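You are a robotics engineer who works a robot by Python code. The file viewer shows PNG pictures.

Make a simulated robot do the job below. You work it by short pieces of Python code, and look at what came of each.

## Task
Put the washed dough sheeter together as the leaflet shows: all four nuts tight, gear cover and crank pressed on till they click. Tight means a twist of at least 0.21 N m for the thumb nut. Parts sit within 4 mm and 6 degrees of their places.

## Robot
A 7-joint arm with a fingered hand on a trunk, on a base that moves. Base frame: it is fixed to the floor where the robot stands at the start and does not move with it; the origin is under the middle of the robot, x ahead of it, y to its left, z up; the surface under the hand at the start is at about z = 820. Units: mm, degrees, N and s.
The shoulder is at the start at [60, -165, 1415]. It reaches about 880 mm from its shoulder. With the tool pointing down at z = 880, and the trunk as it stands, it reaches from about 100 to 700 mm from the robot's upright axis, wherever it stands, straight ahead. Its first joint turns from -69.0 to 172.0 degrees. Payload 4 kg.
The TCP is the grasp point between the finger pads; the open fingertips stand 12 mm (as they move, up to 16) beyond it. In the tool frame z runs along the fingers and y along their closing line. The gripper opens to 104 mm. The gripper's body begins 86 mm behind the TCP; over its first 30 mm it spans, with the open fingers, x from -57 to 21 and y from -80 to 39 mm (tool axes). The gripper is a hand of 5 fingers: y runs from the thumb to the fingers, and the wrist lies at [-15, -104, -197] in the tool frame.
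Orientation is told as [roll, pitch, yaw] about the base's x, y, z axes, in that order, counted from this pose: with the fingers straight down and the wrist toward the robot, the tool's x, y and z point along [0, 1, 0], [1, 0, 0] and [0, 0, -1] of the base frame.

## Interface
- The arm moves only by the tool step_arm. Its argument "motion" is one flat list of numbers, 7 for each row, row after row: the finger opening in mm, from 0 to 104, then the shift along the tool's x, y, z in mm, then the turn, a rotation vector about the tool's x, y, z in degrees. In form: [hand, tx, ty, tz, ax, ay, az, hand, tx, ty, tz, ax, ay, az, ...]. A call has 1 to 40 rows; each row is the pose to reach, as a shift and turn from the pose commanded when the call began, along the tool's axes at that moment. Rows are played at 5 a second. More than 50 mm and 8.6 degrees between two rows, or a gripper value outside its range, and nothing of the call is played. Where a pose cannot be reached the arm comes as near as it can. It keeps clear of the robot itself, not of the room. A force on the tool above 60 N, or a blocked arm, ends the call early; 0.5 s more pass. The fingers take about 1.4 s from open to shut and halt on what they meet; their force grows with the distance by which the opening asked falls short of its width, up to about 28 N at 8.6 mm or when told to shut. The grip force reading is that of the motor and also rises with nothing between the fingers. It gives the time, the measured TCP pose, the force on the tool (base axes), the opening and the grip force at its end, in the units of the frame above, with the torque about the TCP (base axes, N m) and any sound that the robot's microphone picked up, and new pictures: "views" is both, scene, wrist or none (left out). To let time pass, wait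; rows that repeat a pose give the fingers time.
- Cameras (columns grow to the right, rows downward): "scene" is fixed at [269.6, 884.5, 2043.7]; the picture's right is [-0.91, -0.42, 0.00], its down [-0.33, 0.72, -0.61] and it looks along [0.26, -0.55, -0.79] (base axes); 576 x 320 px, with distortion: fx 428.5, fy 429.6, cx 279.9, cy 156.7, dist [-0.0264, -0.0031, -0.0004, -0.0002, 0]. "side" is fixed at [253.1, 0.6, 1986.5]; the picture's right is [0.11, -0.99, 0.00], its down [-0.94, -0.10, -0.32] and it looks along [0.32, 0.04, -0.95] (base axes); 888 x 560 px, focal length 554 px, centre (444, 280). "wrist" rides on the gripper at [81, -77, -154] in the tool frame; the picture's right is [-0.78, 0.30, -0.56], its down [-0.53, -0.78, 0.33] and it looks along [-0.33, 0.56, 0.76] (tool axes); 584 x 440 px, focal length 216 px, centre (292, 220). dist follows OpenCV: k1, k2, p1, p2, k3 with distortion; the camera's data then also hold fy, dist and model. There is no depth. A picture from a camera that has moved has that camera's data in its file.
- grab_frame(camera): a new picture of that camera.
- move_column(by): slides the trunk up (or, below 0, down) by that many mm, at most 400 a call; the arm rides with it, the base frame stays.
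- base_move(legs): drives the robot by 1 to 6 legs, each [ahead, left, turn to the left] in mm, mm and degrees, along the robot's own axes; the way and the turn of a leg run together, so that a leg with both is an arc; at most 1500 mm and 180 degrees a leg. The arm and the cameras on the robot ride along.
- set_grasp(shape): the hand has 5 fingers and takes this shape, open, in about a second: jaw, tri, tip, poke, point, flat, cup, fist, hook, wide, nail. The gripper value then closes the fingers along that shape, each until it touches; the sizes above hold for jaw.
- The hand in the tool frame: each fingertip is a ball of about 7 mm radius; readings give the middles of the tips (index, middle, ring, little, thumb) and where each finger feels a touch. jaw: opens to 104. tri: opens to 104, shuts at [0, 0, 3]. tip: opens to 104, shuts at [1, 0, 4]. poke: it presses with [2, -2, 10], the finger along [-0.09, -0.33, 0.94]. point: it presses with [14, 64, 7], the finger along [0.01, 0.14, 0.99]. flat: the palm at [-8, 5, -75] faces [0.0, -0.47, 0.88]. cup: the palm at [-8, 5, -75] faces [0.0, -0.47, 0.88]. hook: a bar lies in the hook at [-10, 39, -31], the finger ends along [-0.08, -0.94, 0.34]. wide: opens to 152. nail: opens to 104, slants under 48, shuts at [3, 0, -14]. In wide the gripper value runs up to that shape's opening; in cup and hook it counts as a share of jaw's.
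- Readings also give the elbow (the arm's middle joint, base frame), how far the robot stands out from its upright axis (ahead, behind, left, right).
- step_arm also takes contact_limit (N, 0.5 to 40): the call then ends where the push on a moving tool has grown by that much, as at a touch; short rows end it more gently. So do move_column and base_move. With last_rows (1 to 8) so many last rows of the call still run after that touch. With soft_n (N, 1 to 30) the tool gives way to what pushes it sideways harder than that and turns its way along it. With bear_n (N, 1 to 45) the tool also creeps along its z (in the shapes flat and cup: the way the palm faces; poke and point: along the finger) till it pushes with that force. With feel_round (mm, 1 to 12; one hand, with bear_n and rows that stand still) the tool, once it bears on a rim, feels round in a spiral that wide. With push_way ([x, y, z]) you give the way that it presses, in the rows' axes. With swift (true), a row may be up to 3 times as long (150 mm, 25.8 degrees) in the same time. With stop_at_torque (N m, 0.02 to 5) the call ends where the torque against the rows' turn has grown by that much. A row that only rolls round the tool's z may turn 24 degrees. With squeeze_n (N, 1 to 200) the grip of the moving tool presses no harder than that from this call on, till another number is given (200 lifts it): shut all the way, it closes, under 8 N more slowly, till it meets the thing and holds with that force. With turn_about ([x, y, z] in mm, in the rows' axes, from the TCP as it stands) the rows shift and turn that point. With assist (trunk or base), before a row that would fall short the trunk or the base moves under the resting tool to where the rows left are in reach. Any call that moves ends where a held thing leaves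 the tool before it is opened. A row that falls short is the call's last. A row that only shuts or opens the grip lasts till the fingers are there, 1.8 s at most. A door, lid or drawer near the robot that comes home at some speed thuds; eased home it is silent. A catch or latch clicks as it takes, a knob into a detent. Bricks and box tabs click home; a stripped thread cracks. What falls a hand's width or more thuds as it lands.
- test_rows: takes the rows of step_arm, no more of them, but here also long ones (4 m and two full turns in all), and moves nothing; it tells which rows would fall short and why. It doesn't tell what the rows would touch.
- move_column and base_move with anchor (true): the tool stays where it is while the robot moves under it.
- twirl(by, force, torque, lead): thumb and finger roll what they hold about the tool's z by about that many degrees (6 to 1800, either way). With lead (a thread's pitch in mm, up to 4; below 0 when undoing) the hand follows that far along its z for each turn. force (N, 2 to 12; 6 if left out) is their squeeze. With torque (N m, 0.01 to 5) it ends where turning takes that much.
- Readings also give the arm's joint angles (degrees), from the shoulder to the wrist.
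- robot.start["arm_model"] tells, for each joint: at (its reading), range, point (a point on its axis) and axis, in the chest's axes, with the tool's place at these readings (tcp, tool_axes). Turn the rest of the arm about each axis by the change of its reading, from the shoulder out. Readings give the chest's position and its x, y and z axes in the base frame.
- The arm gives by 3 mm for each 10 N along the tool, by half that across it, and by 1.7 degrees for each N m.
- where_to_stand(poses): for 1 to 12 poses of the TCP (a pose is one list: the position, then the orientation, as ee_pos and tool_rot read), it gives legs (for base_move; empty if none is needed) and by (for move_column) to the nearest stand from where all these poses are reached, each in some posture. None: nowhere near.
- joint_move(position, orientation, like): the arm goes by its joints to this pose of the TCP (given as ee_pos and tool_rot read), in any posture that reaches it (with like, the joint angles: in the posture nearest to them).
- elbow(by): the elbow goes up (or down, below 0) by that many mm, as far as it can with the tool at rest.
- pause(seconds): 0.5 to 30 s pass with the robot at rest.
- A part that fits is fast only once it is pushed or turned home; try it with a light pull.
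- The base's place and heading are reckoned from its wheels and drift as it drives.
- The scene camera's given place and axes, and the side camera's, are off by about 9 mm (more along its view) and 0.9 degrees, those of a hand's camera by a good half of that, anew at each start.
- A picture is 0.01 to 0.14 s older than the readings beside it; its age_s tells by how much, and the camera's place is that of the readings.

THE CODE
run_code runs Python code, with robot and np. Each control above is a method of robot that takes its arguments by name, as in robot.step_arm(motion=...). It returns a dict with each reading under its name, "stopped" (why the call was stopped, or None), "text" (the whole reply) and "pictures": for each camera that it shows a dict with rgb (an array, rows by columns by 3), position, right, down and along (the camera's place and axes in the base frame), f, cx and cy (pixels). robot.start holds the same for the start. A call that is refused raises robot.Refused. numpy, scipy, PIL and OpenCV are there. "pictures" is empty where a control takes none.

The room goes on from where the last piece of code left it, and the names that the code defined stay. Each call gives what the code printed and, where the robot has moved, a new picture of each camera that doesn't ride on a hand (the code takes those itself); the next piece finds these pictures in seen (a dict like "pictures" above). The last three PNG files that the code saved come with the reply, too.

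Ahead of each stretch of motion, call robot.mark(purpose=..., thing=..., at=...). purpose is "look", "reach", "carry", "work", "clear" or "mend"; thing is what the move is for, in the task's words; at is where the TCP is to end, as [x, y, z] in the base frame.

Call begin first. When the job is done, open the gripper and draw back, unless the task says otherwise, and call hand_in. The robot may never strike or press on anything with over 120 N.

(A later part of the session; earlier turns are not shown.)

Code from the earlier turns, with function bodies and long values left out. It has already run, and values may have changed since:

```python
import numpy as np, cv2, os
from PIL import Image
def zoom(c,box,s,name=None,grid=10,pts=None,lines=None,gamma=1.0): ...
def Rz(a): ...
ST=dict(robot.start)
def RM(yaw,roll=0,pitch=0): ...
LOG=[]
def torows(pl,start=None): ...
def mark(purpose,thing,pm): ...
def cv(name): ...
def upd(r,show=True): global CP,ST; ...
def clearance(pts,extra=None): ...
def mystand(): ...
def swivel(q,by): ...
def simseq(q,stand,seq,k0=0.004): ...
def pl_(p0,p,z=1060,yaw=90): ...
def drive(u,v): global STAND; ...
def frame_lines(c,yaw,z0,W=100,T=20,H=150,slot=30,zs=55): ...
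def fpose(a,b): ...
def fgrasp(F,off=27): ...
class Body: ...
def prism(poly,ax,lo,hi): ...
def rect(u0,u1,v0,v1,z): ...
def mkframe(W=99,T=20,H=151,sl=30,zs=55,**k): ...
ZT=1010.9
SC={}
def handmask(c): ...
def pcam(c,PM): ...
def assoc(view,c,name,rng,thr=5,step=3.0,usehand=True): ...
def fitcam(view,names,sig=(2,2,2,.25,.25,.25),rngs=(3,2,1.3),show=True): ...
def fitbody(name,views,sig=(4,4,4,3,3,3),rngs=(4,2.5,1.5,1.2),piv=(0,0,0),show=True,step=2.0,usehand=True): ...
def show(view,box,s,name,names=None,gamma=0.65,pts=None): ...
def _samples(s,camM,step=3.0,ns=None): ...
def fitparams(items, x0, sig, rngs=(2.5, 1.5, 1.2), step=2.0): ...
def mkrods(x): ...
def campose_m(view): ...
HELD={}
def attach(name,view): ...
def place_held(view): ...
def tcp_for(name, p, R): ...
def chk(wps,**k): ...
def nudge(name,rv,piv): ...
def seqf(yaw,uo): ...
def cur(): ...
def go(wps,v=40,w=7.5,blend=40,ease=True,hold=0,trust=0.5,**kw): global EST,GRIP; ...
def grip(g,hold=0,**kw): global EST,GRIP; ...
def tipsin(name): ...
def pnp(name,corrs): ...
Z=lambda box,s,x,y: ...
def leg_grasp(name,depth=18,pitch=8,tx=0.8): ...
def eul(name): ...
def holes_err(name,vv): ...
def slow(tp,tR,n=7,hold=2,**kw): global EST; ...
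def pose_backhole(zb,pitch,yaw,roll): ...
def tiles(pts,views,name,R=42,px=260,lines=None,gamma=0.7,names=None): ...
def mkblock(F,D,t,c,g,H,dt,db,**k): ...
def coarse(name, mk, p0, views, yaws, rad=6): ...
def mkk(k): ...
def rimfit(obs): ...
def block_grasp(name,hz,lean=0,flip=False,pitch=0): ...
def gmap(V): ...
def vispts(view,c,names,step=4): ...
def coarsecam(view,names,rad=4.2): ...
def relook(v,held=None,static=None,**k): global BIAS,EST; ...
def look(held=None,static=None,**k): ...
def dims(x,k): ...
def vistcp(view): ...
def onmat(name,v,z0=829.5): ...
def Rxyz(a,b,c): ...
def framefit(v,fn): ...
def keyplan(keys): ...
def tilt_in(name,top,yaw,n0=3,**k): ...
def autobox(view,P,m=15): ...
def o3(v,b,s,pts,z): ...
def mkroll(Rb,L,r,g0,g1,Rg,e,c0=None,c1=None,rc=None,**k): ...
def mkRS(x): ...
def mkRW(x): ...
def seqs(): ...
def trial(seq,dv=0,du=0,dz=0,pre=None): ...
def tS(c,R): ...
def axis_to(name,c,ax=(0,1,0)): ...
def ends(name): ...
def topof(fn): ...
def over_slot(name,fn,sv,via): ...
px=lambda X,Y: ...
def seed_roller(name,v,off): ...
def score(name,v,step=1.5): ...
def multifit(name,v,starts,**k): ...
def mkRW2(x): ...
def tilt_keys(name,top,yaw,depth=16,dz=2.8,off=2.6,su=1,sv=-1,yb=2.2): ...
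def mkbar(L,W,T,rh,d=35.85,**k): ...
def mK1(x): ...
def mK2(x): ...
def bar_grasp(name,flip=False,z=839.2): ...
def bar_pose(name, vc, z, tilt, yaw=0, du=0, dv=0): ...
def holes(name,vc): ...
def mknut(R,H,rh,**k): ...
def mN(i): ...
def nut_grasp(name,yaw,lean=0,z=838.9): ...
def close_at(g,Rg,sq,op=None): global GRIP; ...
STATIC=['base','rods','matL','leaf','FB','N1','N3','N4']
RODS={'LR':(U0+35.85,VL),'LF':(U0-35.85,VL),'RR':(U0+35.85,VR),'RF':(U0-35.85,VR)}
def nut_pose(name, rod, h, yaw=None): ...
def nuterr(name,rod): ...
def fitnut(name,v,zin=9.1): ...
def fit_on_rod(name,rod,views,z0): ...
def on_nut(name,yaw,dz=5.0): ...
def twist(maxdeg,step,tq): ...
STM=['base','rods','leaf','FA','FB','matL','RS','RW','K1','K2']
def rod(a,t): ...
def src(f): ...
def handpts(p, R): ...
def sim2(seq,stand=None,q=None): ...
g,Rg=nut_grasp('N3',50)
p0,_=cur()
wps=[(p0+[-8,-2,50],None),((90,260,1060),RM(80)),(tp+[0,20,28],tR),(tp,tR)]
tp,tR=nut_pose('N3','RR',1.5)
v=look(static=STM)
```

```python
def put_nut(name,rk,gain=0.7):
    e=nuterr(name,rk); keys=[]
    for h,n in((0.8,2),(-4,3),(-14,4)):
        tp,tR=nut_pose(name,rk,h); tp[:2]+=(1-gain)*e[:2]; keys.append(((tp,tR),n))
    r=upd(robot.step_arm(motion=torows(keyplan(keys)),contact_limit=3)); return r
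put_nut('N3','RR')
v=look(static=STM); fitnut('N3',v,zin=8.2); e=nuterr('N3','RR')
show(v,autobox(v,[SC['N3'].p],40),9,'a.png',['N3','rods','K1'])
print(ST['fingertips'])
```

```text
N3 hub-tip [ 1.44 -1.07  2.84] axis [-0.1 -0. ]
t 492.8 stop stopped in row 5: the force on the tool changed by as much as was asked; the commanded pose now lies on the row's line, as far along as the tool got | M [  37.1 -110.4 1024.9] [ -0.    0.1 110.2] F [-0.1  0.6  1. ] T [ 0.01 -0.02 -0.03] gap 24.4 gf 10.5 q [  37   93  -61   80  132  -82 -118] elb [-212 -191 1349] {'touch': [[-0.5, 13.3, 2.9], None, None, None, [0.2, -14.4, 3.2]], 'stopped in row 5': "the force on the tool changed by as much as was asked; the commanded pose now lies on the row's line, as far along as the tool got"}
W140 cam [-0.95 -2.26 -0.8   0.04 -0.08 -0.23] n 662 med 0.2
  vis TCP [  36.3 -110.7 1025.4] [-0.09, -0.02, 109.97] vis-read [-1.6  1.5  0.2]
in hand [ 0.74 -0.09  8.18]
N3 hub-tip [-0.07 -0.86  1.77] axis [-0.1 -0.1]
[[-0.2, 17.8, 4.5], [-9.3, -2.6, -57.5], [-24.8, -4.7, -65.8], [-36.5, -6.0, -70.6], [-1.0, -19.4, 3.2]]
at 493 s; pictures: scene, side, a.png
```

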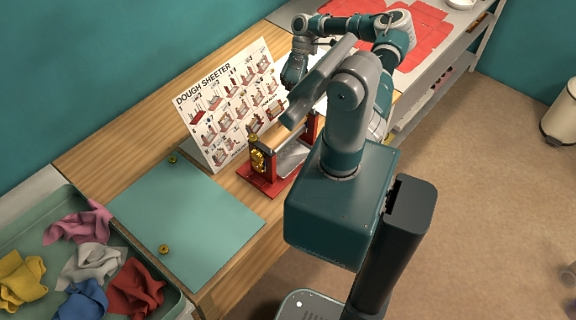

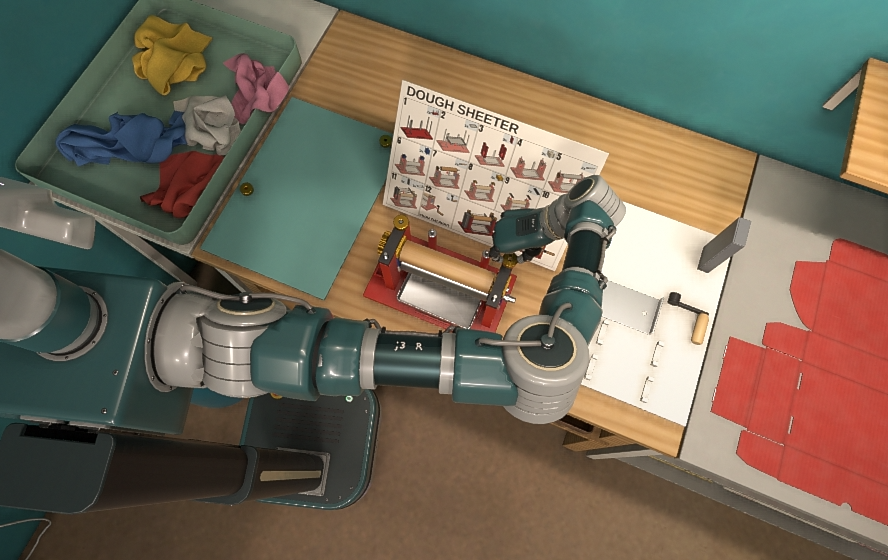

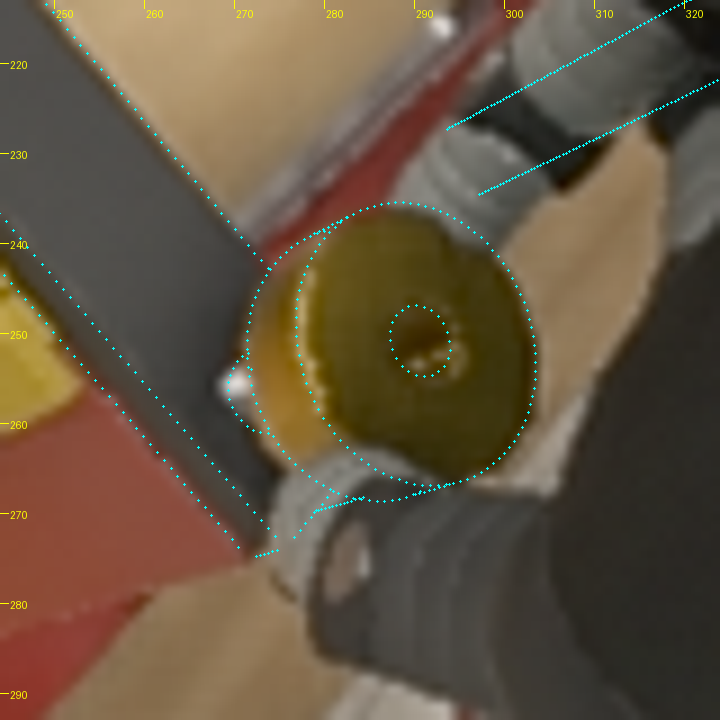

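```python
p0,R0_=cur(); c=p0+[0.1,0.9,0]
pl=[(p0+(c-p0)*t,R0_,0) for t in(0.5,1,1)]+[(c+0.7*np.array([np.cos(a),np.sin(a),0]),R0_,0) for a in np.radians([90,180,270,360])]+[(c,R0_,0)]*2
r=upd(robot.step_arm(motion=torows(pl),bear_n=2.5)); print(r['text'][-300:])
v=look(static=STM); fitnut('N3',v,zin=8.2); e=nuterr('N3','RR')
show(v,autobox(v,[SC['N3'].p],40),9,'a.png',['N3','rods','K1'])
print(ST['fingertips'])
```

```text
t 494.9 stop None | M [  35.4 -109.5 1018.8] [  0.1   0.1 110.2] F [-0.4  0.1 -0.5] T [ 0.01 -0.03  0.01] gap 26.7 gf 9.9 q [  37   93  -62   80  132  -81 -118] elb [-211 -193 1346] {'touch': [[-0.3, 13.5, 3.3], None, None, None, [0.3, -14.3, 3.8]]}
low a turn about the tool's z of: [130.0, -80.0]
trunk travel left (down, up): [-838.0, 72.0]
robot x, y, heading: [301.3, 414.3, -0.3]
stands out: [399.0, 240.0, 240.0, 662.0]
chest position: [301.0, 406.6, 1341.9]
chest axes: [[1.0, -0.0014, -0.0011], [0.0014, 1.0, 0.0046], [0.0011, -0.0046, 1.0]]
W141 cam [-1.15 -0.8   0.97  0.04 -0.19 -0.09] n 656 med 0.22
  vis TCP [  35.3 -109.6 1018.3] [-0.09, 0.01, 109.98] vis-read [-1.5  1.6 -0.6]
in hand [ 0.93 -0.91  8.17]
N3 hub-tip [-0.97 -0.63 -5.41] axis [-0.1 -0. ]
[[0.4, 16.9, 3.3], [-9.3, -2.6, -57.5], [-25.4, -4.1, -65.2], [-36.5, -6.0, -70.6], [-0.2, -20.8, 3.0]]
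at 495 s; pictures: scene, side, a.png
```

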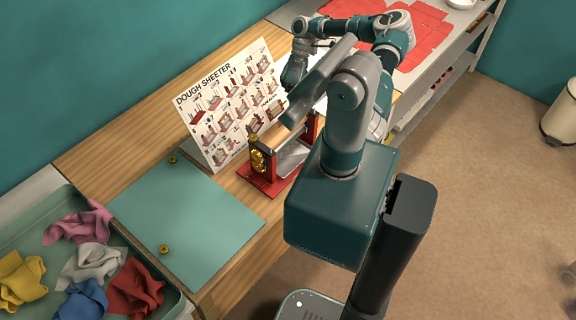

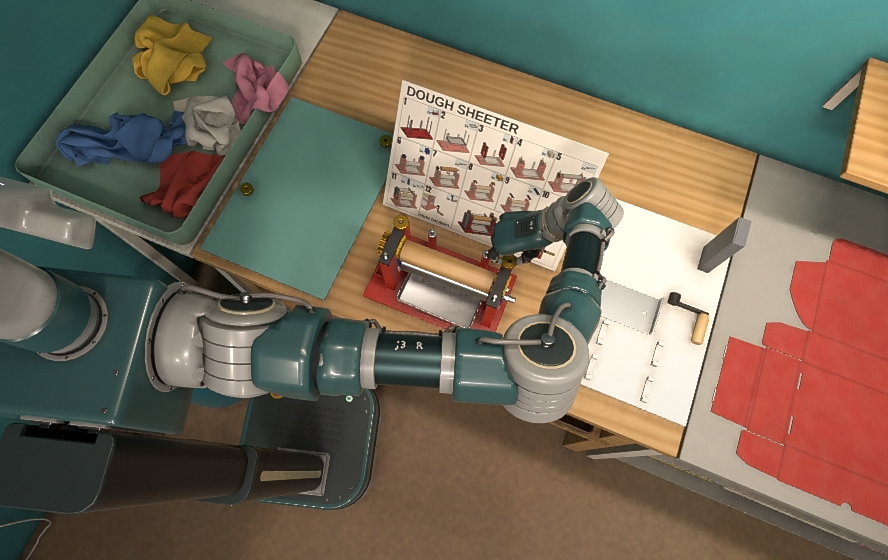

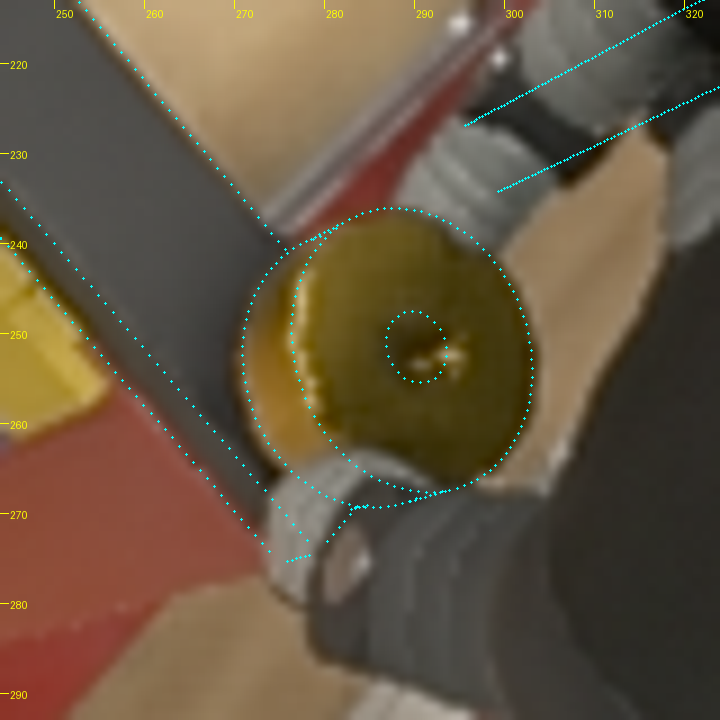

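```python
p0,R0_=cur()
r=upd(robot.step_arm(motion=torows(keyplan([((p0+[0.2,0,-9],R0_),4)])),contact_limit=3))
v=look(static=STM); fitnut('N3',v,zin=8.0); e=nuterr('N3','RR')
show(v,autobox(v,[SC['N3'].p],40),9,'a.png',['N3','rods','K1'])
print(ST['fingertips'])
```

```text
t 496.5 stop stopped in row 4: the force on the tool changed by as much as was asked; the commanded pose now lies on the row's line, as far along as the tool got | M [  35.9 -109.5 1011.8] [  0.1   0.1 110.2] F [-1.8  0.3  0.2] T [-0.   -0.03  0.  ] gap 27.2 gf 10.0 q [  36   92  -62   79  132  -80 -119] elb [-210 -192 1346] {'touch': [[0.0, 13.5, 3.1], None, None, None, [-0.6, -14.9, 3.1]], 'stopped in row 4': "the force on the tool changed by as much as was asked; the commanded pose now lies on the row's line, as far along as the tool got"}
W142 cam [-0.25 -0.86  0.21 -0.04 -0.22  0.02] n 671 med 0.23
  vis TCP [  35.2 -109.4 1012.4] [-0.12, 0.07, 110.01] vis-read [-2.1  1.7  0.3]
in hand [ 1.06 -0.9   7.97]
N3 hub-tip [ -1.19  -0.48 -11.04] axis [-0.2  0. ]
[[0.4, 16.9, 3.3], [-9.3, -2.6, -57.5], [-25.4, -4.1, -65.2], [-36.5, -6.0, -70.6], [-0.2, -20.8, 3.0]]
at 496 s; pictures: scene, side, a.png
```

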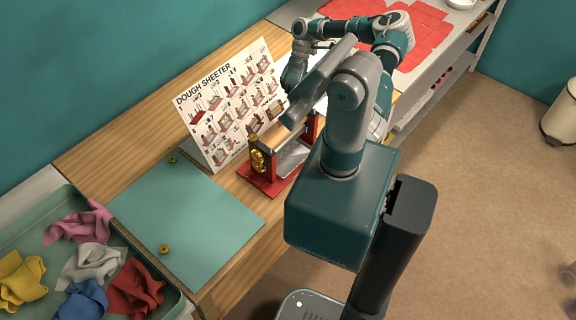

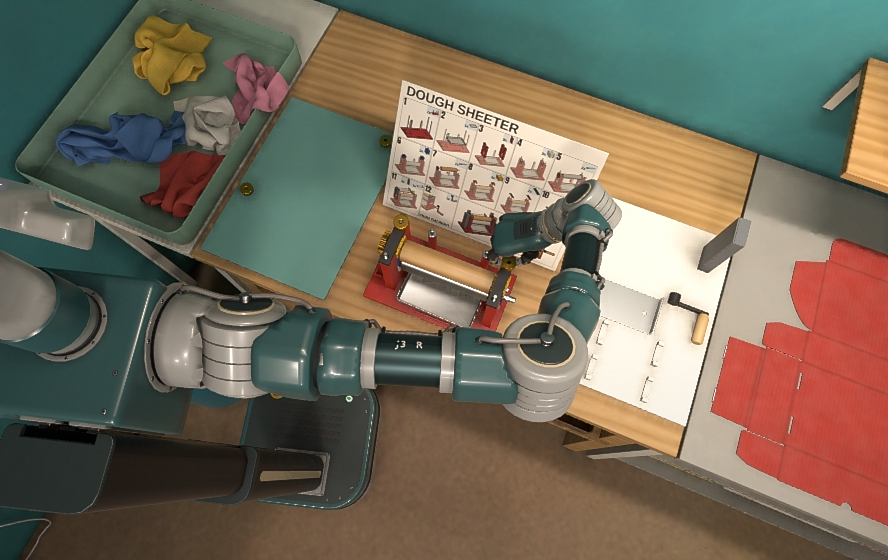

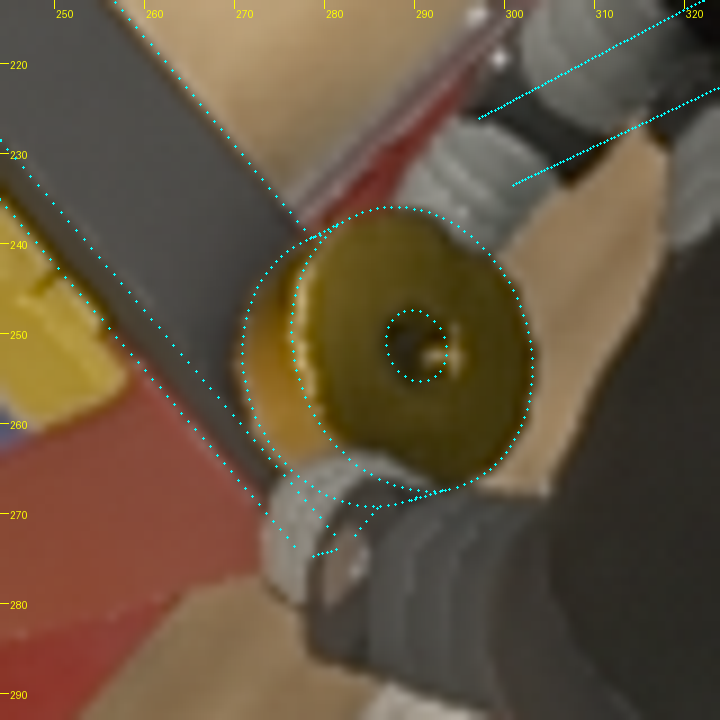

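```python
mark('work','screw the second thumb nut down',cur()[0]-[0,0,4])
HELD.clear()
r=upd(robot.twirl(by=1260,force=6,lead=1.25,torque=0.08)); print(r['text'][-250:]); GRIP=float(ST['finger_gap'])
v=look(static=STM); fit_on_rod('N3','RR',[v],1002)
show(v,autobox(v,[SC['N3'].p],40),9,'a.png',['N3','rods','K1'])
print(ST['fingertips'])
```

```text
t 540.2 stop the twist at the wrist rose to the torque asked for | M [  35.8 -108.2 1008.5] [ -0.    0.1 110.2] F [ 0.7  0.6 -0.4] T [ 0.02  0.02 -0.01] gap 35.8 gf 0.1 q [  36   92  -62   79  132  -80 -119] elb [-206 -191 1342] {'fingers rolled': 892.0, 'strokes': 22}
t: [400.0, 240.0, 240.0, 662.0]
chest position: [301.7, 404.8, 1343.1]
chest axes: [[1.0, -0.0013, -0.0011], [0.0013, 1.0, 0.0045], [0.0011, -0.0045, 1.0]]
fingers rolled: 892.0
strokes: 22
stopped: the twist at the wrist rose to the torque asked for
W143 cam [-0.95 -0.23 -0.56  0.03 -0.01 -0.11] n 660 med 0.23
  vis TCP [  35.8 -109.2 1008.9] [-0.1, 0.03, 110.02] vis-read [-1.8  0.7  0.5]
N3 disc bottom [  35.65 -108.54  998.76] hub above bar 0.76
[[0.0, 22.7, 3.4], [-8.3, -1.4, -51.1], [-25.1, -6.4, -58.7], [-37.0, -7.1, -65.0], [0.8, -24.1, 2.3]]
at 540 s; pictures: scene, side, a.png
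```

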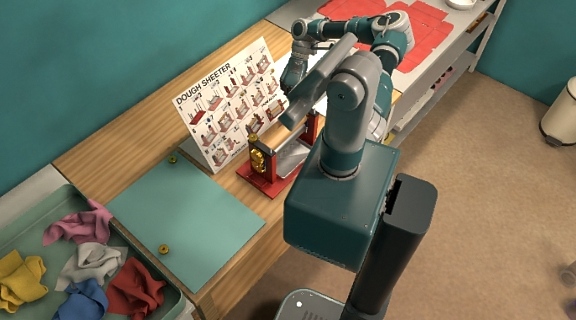

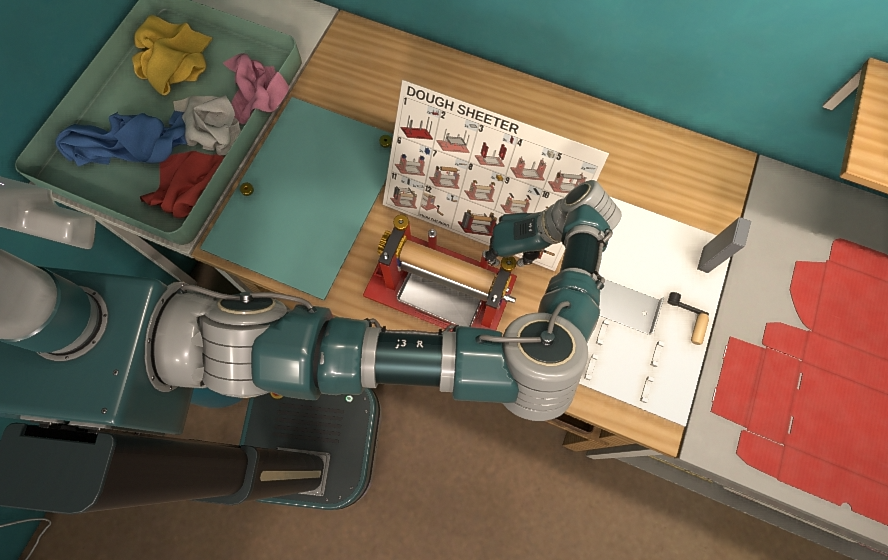

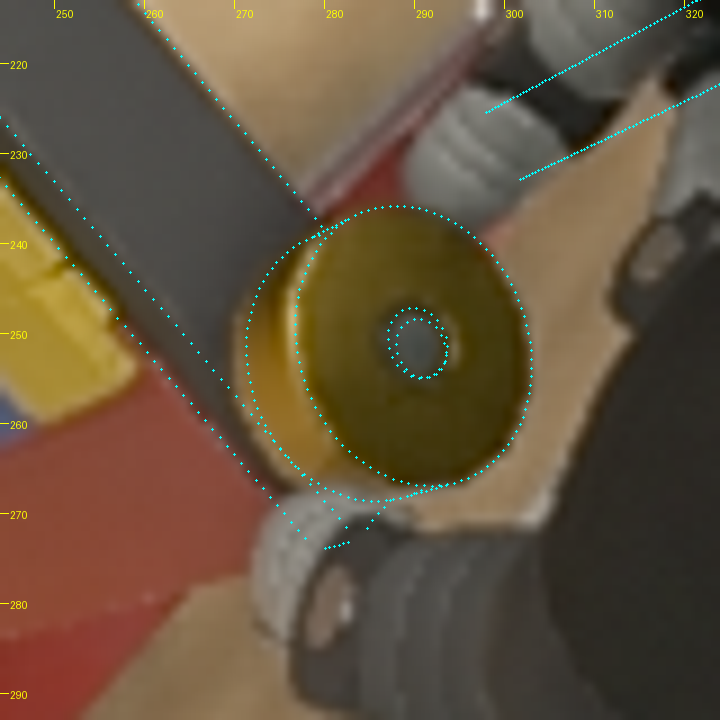

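```python
b=SC['N3']; b.p=np.array([35.,-110.3,1001.3]); fitbody('N3',[v],sig=(2,2,.1,.15,.15,.1),rngs=(3,2,1.5,1.2),step=1.0)
tp,tR=on_nut('N3',110); print(np.round(tp,1),np.round(cur()[0],1))
mark('work','tighten the second thumb nut',tp)
close_at(tp,tR,200,op=34)
T0=np.array(ST['torque']); print(ST['fingertips'],ST.get('touch'))
r=twist(48,3,0.25); print('torque before',T0,'after',ST['torque'])
```

```text
N3 p [  34.51 -110.84 1001.3 ] rpy [-0.08  0.15 -0.  ] n 200 med 0.46 sd [0.15 0.2  0.1  0.15 0.18 0.1 ]
[  34.8 -111.1 1010.3] [  35.8 -109.2 1008.9]
t 541.8 stop None | M [  33.8 -111.  1010.2] [  0.1   0.1 110.4] F [-1.7  0.9 -0.7] T [0.   0.02 0.14] gap 22.1 gf 28.1 q [  36   92  -62   79  132  -80 -119] elb [-207 -192 1345] {'mean force': [-0.9, 0.77, 0.01], 'touch': [[-0.6, 15.0, 4.1], None, None, None, [-1.9, -14.3, 2.6]]}
[[0.1, 18.2, 4.3], [-7.8, -2.6, -54.3], [-23.2, -7.4, -62.2], [-35.9, -9.2, -66.8], [-2.2, -18.8, 1.6]] [[-0.6, 15.0, 4.1], None, None, None, [-1.9, -14.3, 2.6]]
t 547.7 stop None | M [  32.1 -109.6 1010.6] [-0.1  0.1 62.9] F [-3.3  1.8 -0.8] T [ 0.08 -0.01  0.31] gap 20.4 gf 28.2 q [ 33 106 -73  94 154 -43 -97] elb [-256 -195 1409] {'touch': [[0.2, 13.5, 4.5], None, None, None, [-0.2, -13.7, 1.5]]}
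[[0.5, 16.8, 4.7], [-8.8, -1.9, -59.4], [-25.0, -4.3, -65.2], [-37.1, -5.1, -70.4], [0.4, -18.8, 2.6]]
torque before [0.01 0.02 0.14] after [0.07, -0.03, 0.31]
at 548 s; pictures: scene, side
```

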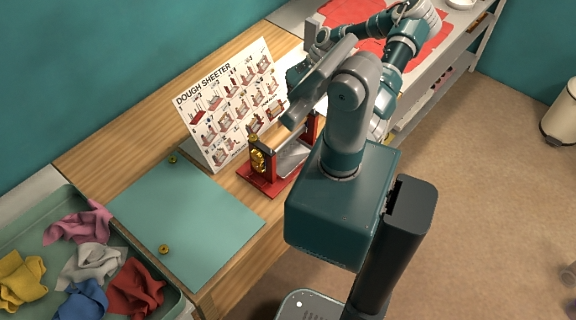

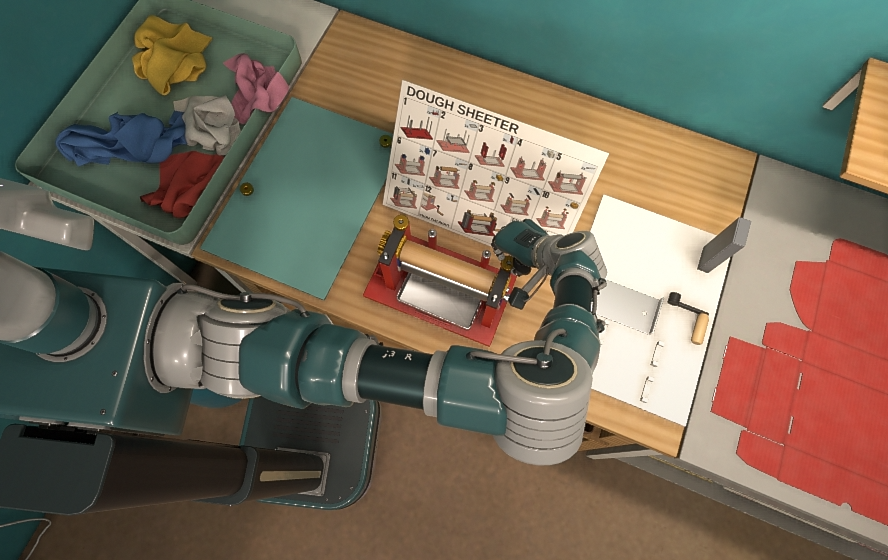

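```python
print([l for l in LOG[-1].split('\n') if 'sound' in l])
mark('clear','let go of the second thumb nut',cur()[0]+[0,0,40])
grip(46)
v=look(static=STM); b=SC['N3']; fitbody('N3',[v],sig=(1,1,.5,.15,.15,.1),rngs=(3,2,1.5,1.2),step=1.0)
show(v,autobox(v,[SC['N3'].p],40),9,'a.png',['N3','rods','K1'])
g,Rg=nut_grasp('N1',95)
p0,R0_=cur()
wps=[(p0+[0,0,42],Rz(8)@R0_,46),((30,200,1060),RM(95),46),(g+[0,-20,90],Rg,46),(g+[0,0,32],Rg,46)]
chk(wps); sim2([('to',wps),('down',[(g,Rg)]),('up',[(g+[0,-10,60],Rg),((-36,230,1055),RM(125)),((-36,110,1045),RM(130)),((-36,110,1030),RM(130))]),('dn',[((-36,110,1008),RM(130))]),('tw',[((-36,110,1008),RM(85))])])
```

```text
[]
t 549.9 stop None | M [  34.5 -110.8 1012.1] [-0.2  0.1 62.3] F [-0.4 -0.7  0.8] T [-0.02 -0.01  0.04] gap 46.8 gf 0.0 q [ 33 106 -73  94 154 -42 -96] elb [-254 -196 1408] {'mean force': [-0.47, 0.72, -0.29]}
W144 cam [-1.76 -0.75  0.25  0.02 -0.12 -0.1 ] n 981 med 0.29
  vis TCP [  35.2 -109.4 1011.3] [-0.28, -0.0, 62.16] vis-read [-1.2  2.4 -0.6]
N3 p [  34.59 -110.32 1001.39] rpy [-0.11  0.12 -0.  ] n 222 med 0.34 sd [0.37 0.19 0.51 0.18 0.18 0.1 ]
rows 20 err 0 clear 37 lim 12 [ 43  17 -65  76  66 -54 -35] | every row is in reach
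 to     err    0 clear   37 lim  12 leaf arm 186 hand 154 cam 288 [ 43  17 -65  76  66 -54 -35] [ -66  120 1110]
 down   err    0 clear   33 lim  38 leaf arm 194 hand 233 cam 289 [ 42  15 -66  71  67 -51 -39] [ -75  128 1101]
 up     err    0 clear   34 lim  24 leaf arm 196 hand 181 cam 285 [ 32  83 -50 116 115 -75 -92] [-180 -178 1305]
 dn     err    0 clear  108 lim  30 leaf arm 220 hand 187 cam 300 [ 31  82 -51 114 113 -73 -93] [-177 -175 1296]
 tw     err    0 clear  110 lim  19 leaf arm 221 hand 188 cam 305 [ 23  97 -57 125 114 -33 -62] [-218 -193 1374]
at 550 s; pictures: scene, side, a.png
```

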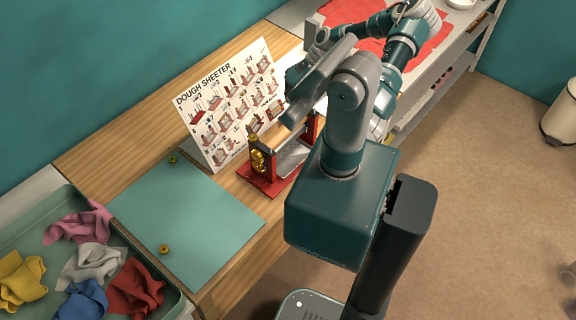

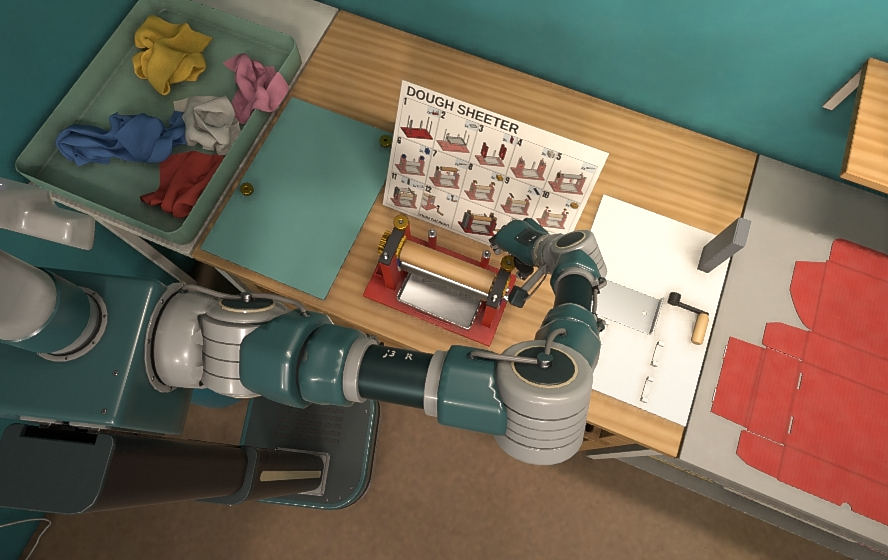

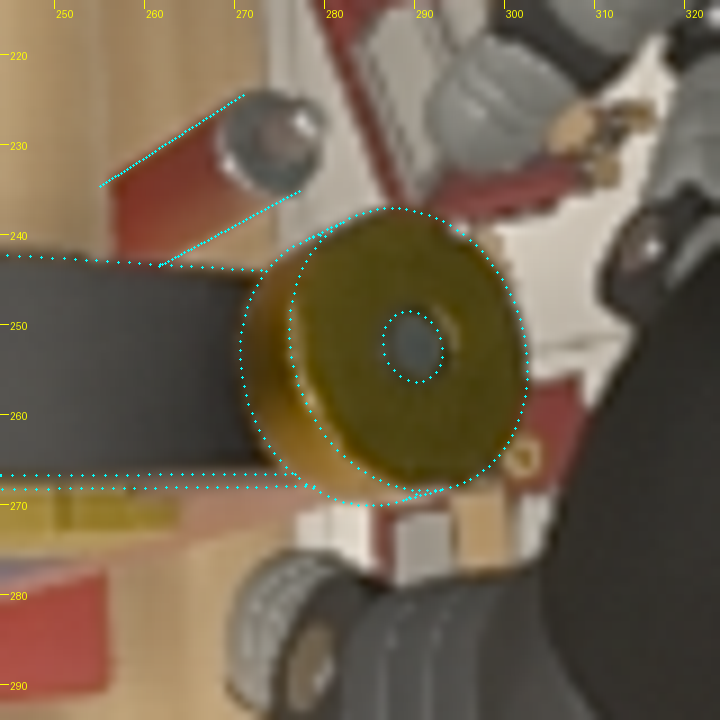

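```python
mark('reach','third thumb nut',g)
go(wps,hold=2)
v=look(); 
p_old=SC['N1'].p.copy()
fitbody('N1',[v],sig=(3,3,.15,.15,.15,.1),rngs=(3,2,1.5,1.2),step=1.0); print(np.round(SC['N1'].p-p_old,2))
show(v,autobox(v,[SC['N1'].p],60),6,'a.png',['N1'])
show(v,np.array([0,0,584,440]),2,'b.png')
```

```text
t 554.5 stop None | M [ 43.6 507.1 871.3] [ 0.4 -0.1 94.9] F [-0.9 -0.2 -0.4] T [-0.01 -0.03 -0.02] gap 46.8 gf 0.1 q [ 43  18 -65  77  66 -54 -35] elb [ -70  117 1105] {'mean force': [0.0, 0.43, -0.15]}
W145 cam [ 2.33  0.93  0.31  0.01  0.02 -0.01] n 107 med 0.15
  vis TCP [ 46.4 506.8 872. ] [0.4, -0.09, 94.91] vis-read [1.3 1.5 0.5]
N1 p [ 44.03 510.73 833.62] rpy [ 0.02 -0.02 -0.  ] n 223 med 0.19 sd [0.16 0.17 0.16 0.17 0.16 0.1 ]
[-0.02 -0.08 -0.02]
at 555 s; pictures: scene, side, a.png, b.png
```

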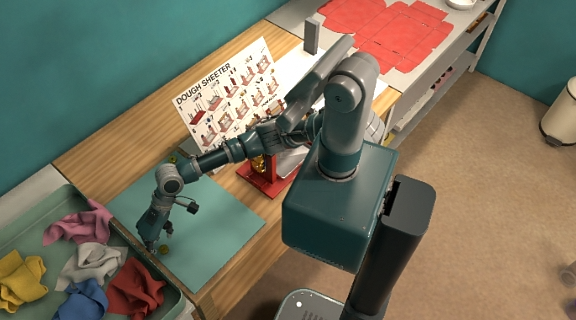

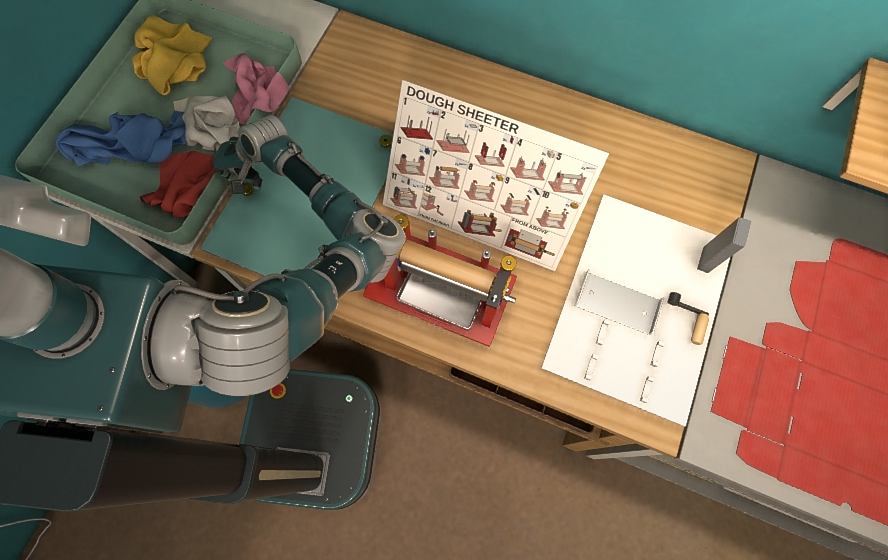

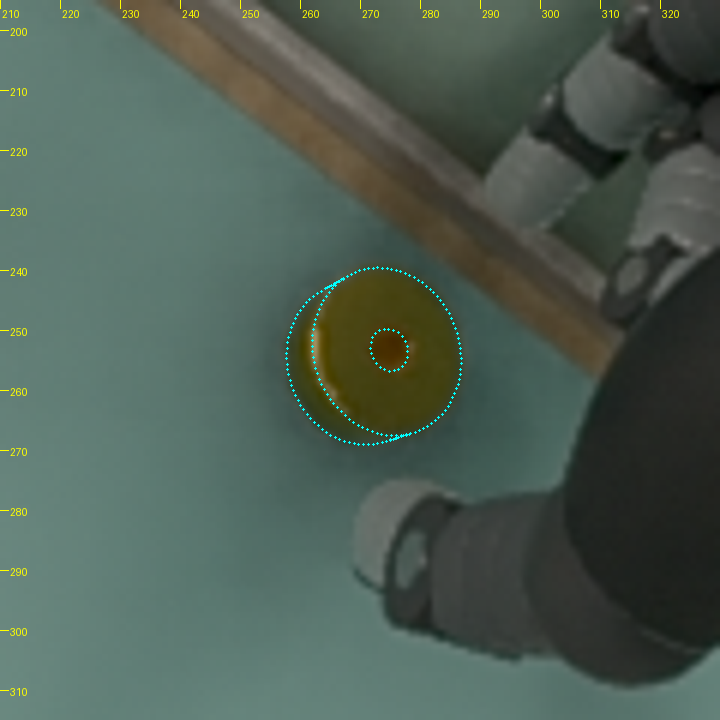

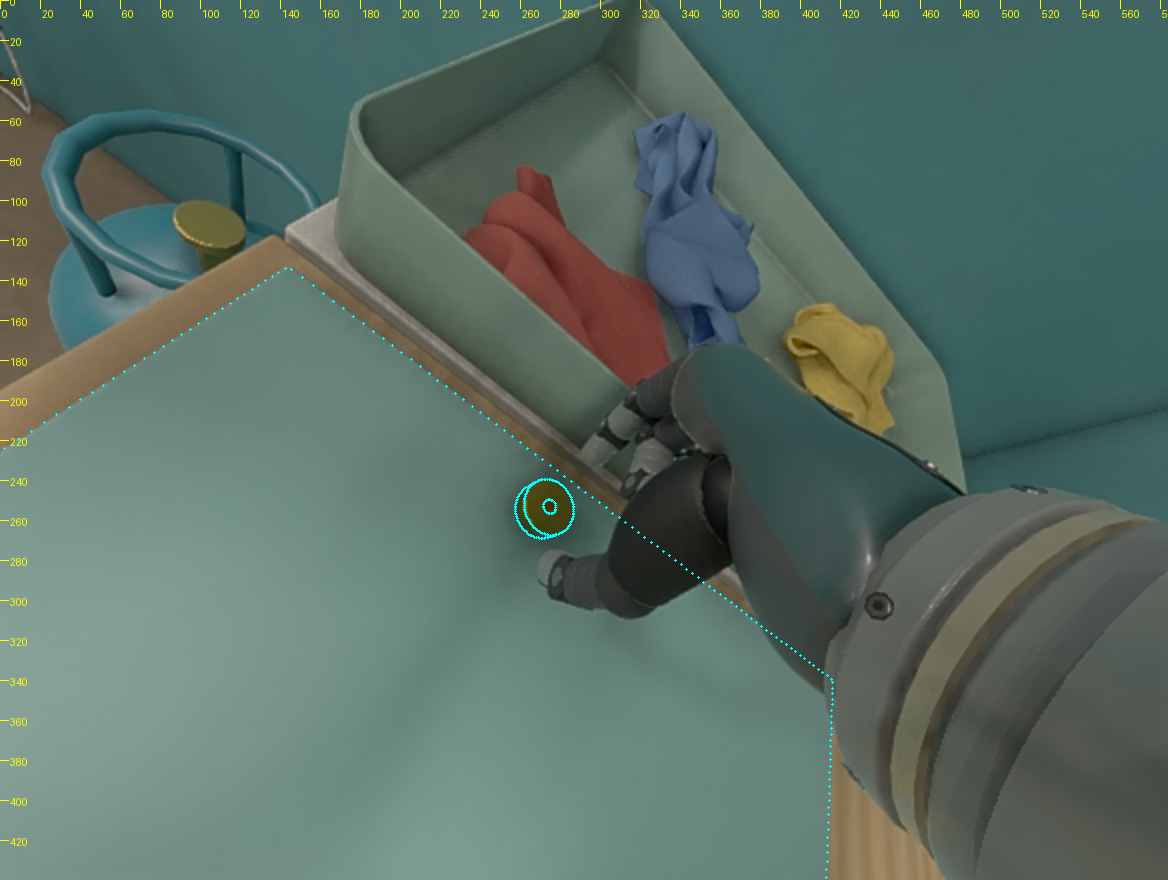

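```python
g,Rg=nut_grasp('N1',95)
slow(g,Rg,n=5,hold=1)
close_at(g,Rg,10,op=40)
print(ST['fingertips'],ST.get('touch'))
STATIC.remove('N1')
v=look()
fitbody('N1',[v],sig=(3,3,.3,.15,.15,.1),rngs=(3,2,1.5,1.2),step=1.0); SC['N1'].R=np.eye(3); attach('N1',v)
tp,tR=cur(); print(np.round(tR.T@(SC['N1'].p-tp),2))
show(v,autobox(v,[SC['N1'].p],60),6,'a.png',['N1'])
```

```text
t 556.4 stop None | M [ 43.1 514.9 842.3] [ 0.2  0.3 95. ] F [ 1.   0.1 -0.3] T [-0.01 -0.    0.03] gap 46.8 gf 0.0 q [ 42  16 -67  72  66 -50 -37] elb [ -74  127 1102] {}
t 558.7 stop None | M [ 43.8 511.4 842.9] [-0.3 -0.1 95. ] F [-0.3 -0.5 -0.5] T [ 0.03  0.02 -0.03] gap 24.8 gf 10.1 q [ 42  16 -67  73  66 -50 -38] elb [ -74  122 1104] {'mean force': [0.07, -0.12, -0.01], 'touch': [[0.6, 12.0, 3.6], None, None, None, [1.1, -16.2, 3.1]]}
[[0.3, 17.1, 4.1], [-8.7, -3.1, -54.5], [-24.7, -7.3, -61.7], [-36.0, -8.0, -67.0], [-0.3, -21.3, 2.0]] [[0.6, 12.0, 3.6], None, None, None, [1.1, -16.2, 3.1]]
W146 cam [ 1.02  1.6   0.26  0.04 -0.01 -0.01] n 24 med 0.09
  vis TCP [ 44.5 510.2 841.9] [-0.23, -0.09, 94.92] vis-read [ 0.9  0.5 -0.7]
N1 p [ 44.28 508.76 833.52] rpy [0.01 0.01 0.  ] n 157 med 0.34 sd [0.24 0.35 0.45 0.16 0.17 0.1 ]
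[ 0.36 -1.4   8.38]
at 559 s; pictures: scene, side, a.png
```

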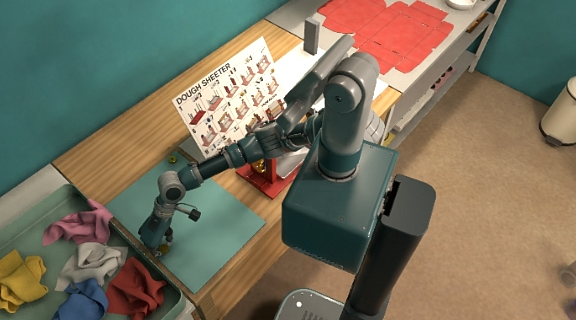

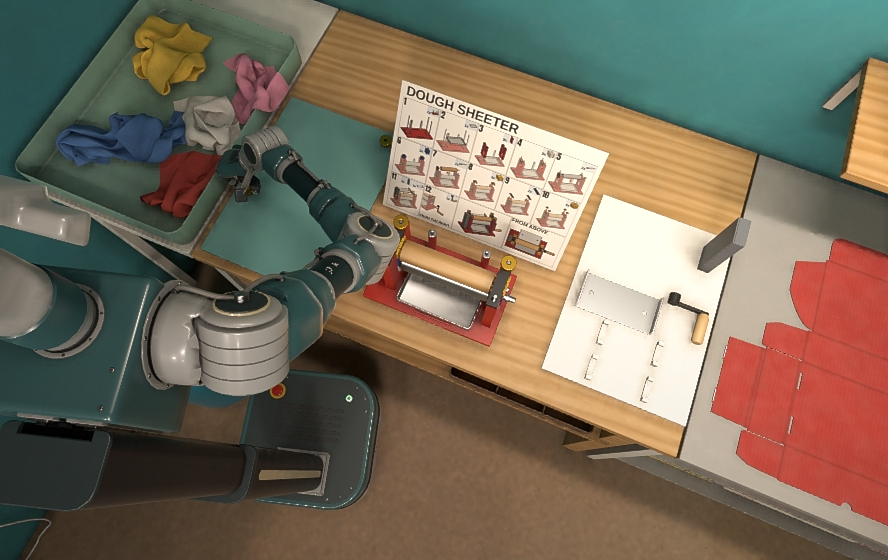

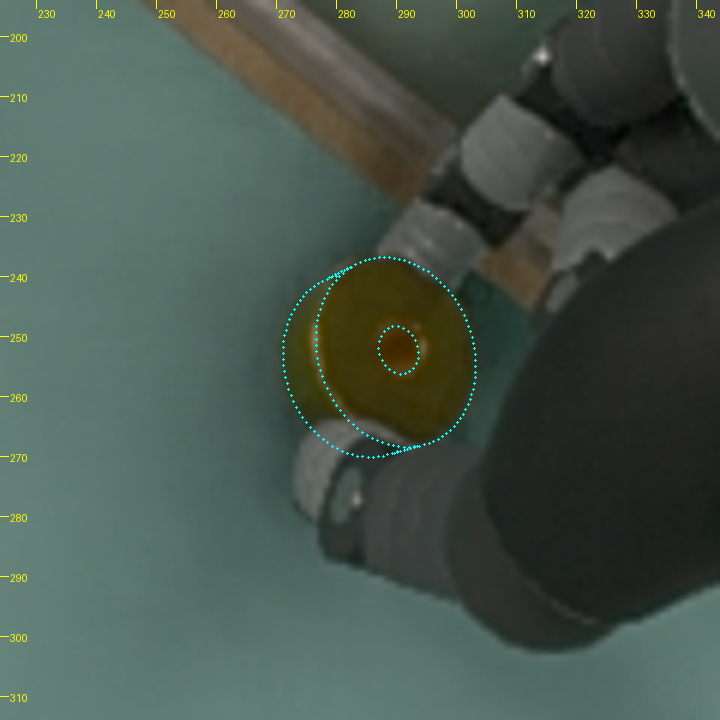

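```python
print(SC['rods'].cyls, SC['rods'].circs, SC['rods'].p)
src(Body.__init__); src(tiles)
ims=[]
for rk,vs in (('LF',['W128','W129','W130','W132','W134','W135']),('RF',['W138','W139','W140','W142','W143','W144'])):
    for v_ in vs:
        P=np.array([[RODS[rk][0],RODS[rk][1],ZT-6]]); uv=pcam(cv(v_),P)[0]
        box=np.array([int(uv[0])-15,int(uv[1])-15,int(uv[0])+15,int(uv[1])+15])
        try:
            show(v_,box,9,'t.png',['rods']); ims.append(Image.open('t.png').copy())
        except Exception as e: print(v_,e)
W=Image.new('RGB',(270*6,270*2))
for i,im in enumerate(ims): W.paste(im,((i%6)*270,(i//6)*270))
W.save('a.png')
```

```text
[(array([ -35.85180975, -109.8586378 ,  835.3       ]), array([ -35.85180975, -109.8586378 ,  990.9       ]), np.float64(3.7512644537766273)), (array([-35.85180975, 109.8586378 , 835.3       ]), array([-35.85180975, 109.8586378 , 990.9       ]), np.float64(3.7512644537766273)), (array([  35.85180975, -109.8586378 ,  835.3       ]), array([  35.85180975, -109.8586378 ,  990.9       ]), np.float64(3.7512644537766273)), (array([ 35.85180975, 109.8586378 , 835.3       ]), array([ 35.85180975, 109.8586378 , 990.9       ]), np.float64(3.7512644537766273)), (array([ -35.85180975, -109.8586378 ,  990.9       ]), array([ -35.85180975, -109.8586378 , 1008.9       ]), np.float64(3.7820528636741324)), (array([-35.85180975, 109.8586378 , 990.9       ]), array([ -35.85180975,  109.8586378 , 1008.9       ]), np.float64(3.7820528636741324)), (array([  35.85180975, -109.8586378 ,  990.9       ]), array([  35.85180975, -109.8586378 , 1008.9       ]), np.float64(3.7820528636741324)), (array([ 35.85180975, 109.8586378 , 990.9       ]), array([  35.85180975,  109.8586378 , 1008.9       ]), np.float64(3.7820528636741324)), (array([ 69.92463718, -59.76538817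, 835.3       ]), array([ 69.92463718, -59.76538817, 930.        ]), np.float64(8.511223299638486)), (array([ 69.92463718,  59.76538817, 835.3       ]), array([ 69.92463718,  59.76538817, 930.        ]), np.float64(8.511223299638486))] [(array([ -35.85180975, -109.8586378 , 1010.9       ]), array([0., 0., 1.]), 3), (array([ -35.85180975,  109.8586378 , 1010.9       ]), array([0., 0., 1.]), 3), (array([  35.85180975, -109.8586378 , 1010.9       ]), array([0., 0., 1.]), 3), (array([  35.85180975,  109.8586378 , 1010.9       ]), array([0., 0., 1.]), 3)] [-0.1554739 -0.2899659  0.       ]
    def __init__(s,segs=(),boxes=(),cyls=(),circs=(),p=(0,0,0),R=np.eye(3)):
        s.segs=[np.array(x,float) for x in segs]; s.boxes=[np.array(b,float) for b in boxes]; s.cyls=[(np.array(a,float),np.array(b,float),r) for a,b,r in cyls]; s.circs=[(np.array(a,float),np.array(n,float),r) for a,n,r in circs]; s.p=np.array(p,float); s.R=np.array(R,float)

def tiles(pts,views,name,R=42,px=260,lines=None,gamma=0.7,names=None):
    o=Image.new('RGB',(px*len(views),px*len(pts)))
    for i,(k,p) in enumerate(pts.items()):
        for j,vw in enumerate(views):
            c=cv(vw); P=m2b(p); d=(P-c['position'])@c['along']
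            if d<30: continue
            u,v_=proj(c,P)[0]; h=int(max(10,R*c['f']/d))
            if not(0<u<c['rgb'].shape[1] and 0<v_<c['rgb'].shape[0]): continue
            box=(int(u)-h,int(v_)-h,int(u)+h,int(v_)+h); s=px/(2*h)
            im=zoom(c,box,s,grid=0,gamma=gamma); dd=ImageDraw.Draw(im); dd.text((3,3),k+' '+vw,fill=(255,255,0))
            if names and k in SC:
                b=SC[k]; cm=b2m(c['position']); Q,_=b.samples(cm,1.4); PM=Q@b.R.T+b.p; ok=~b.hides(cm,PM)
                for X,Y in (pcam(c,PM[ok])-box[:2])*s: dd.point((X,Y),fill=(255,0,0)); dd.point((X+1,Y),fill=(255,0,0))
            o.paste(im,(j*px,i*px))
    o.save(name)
at 559 s; pictures: t.png, a.png
```

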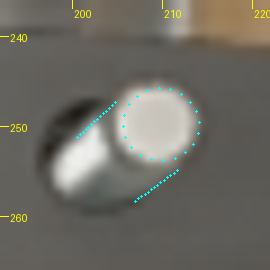

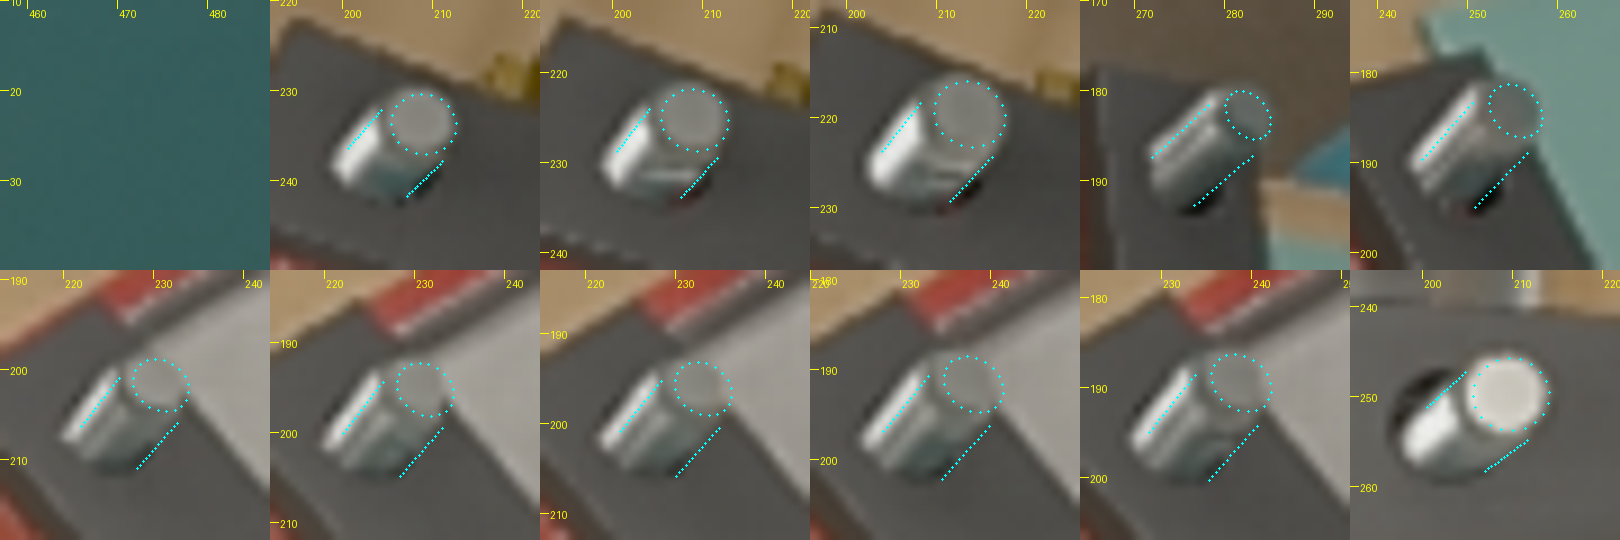

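```python
RODS['LF']=(-36.2,109.5); RODS['RF']=(-36.7,-110.4); RODS['RR']=(34.6,-110.5)
tp,tR=nut_pose('N1','LF',7,yaw=125); print(np.round(tp,1))
mark('carry','third thumb nut onto the left front rod',tp-[0,0,17])
p0,_=cur()
wps=[(p0+[0,-12,60],None),((-25,220,1055),RM(122)),(tp+[0,10,18],tR),(tp,tR)]
chk(wps)
go(wps,hold=2)
v=look(static=STM); fitnut('N1',v,zin=8.4); e=nuterr('N1','LF')
show(v,autobox(v,[SC['N1'].p],50),7,'a.png',['N1','rods','K2'])
print(ST['fingertips'])
```

```text
[ -36.7  110.8 1030.9]
rows 15 err 0 clear 33 lim 24 [ 32  86 -51 117 117 -70 -90] | every row is in reach
t 562.3 stop None | M [ -34.2  109.8 1033. ] [ -0.   -0.3 125.1] F [ 0.6  0.1 -1.2] T [ 0.02 -0.02  0.  ] gap 23.3 gf 10.1 q [ 32  85 -50 117 116 -71 -88] elb [-185 -182 1314] {'mean force': [-0.16, 0.03, -0.85], 'touch': [[0.3, 11.2, 3.8], None, None, None, [-0.1, -16.1, 3.4]]}
W147 cam [ 1.76 -1.15  1.83  0.3   0.06 -0.06] n 542 med 0.31
  vis TCP [ -35.4  111.8 1032.5] [-0.03, -0.03, 124.9] vis-read [-0.5  3.  -0.8]
in hand [ 0.99 -1.5   8.39]
N1 hub-tip [0.87 0.47 8.65] axis [-0.  -0.1]
[[0.3, 17.1, 4.1], [-9.1, -2.1, -58.3], [-24.9, -4.7, -64.5], [-36.8, -5.2, -70.2], [-0.3, -21.2, 3.8]]
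at 562 s; pictures: scene, side, a.png
```

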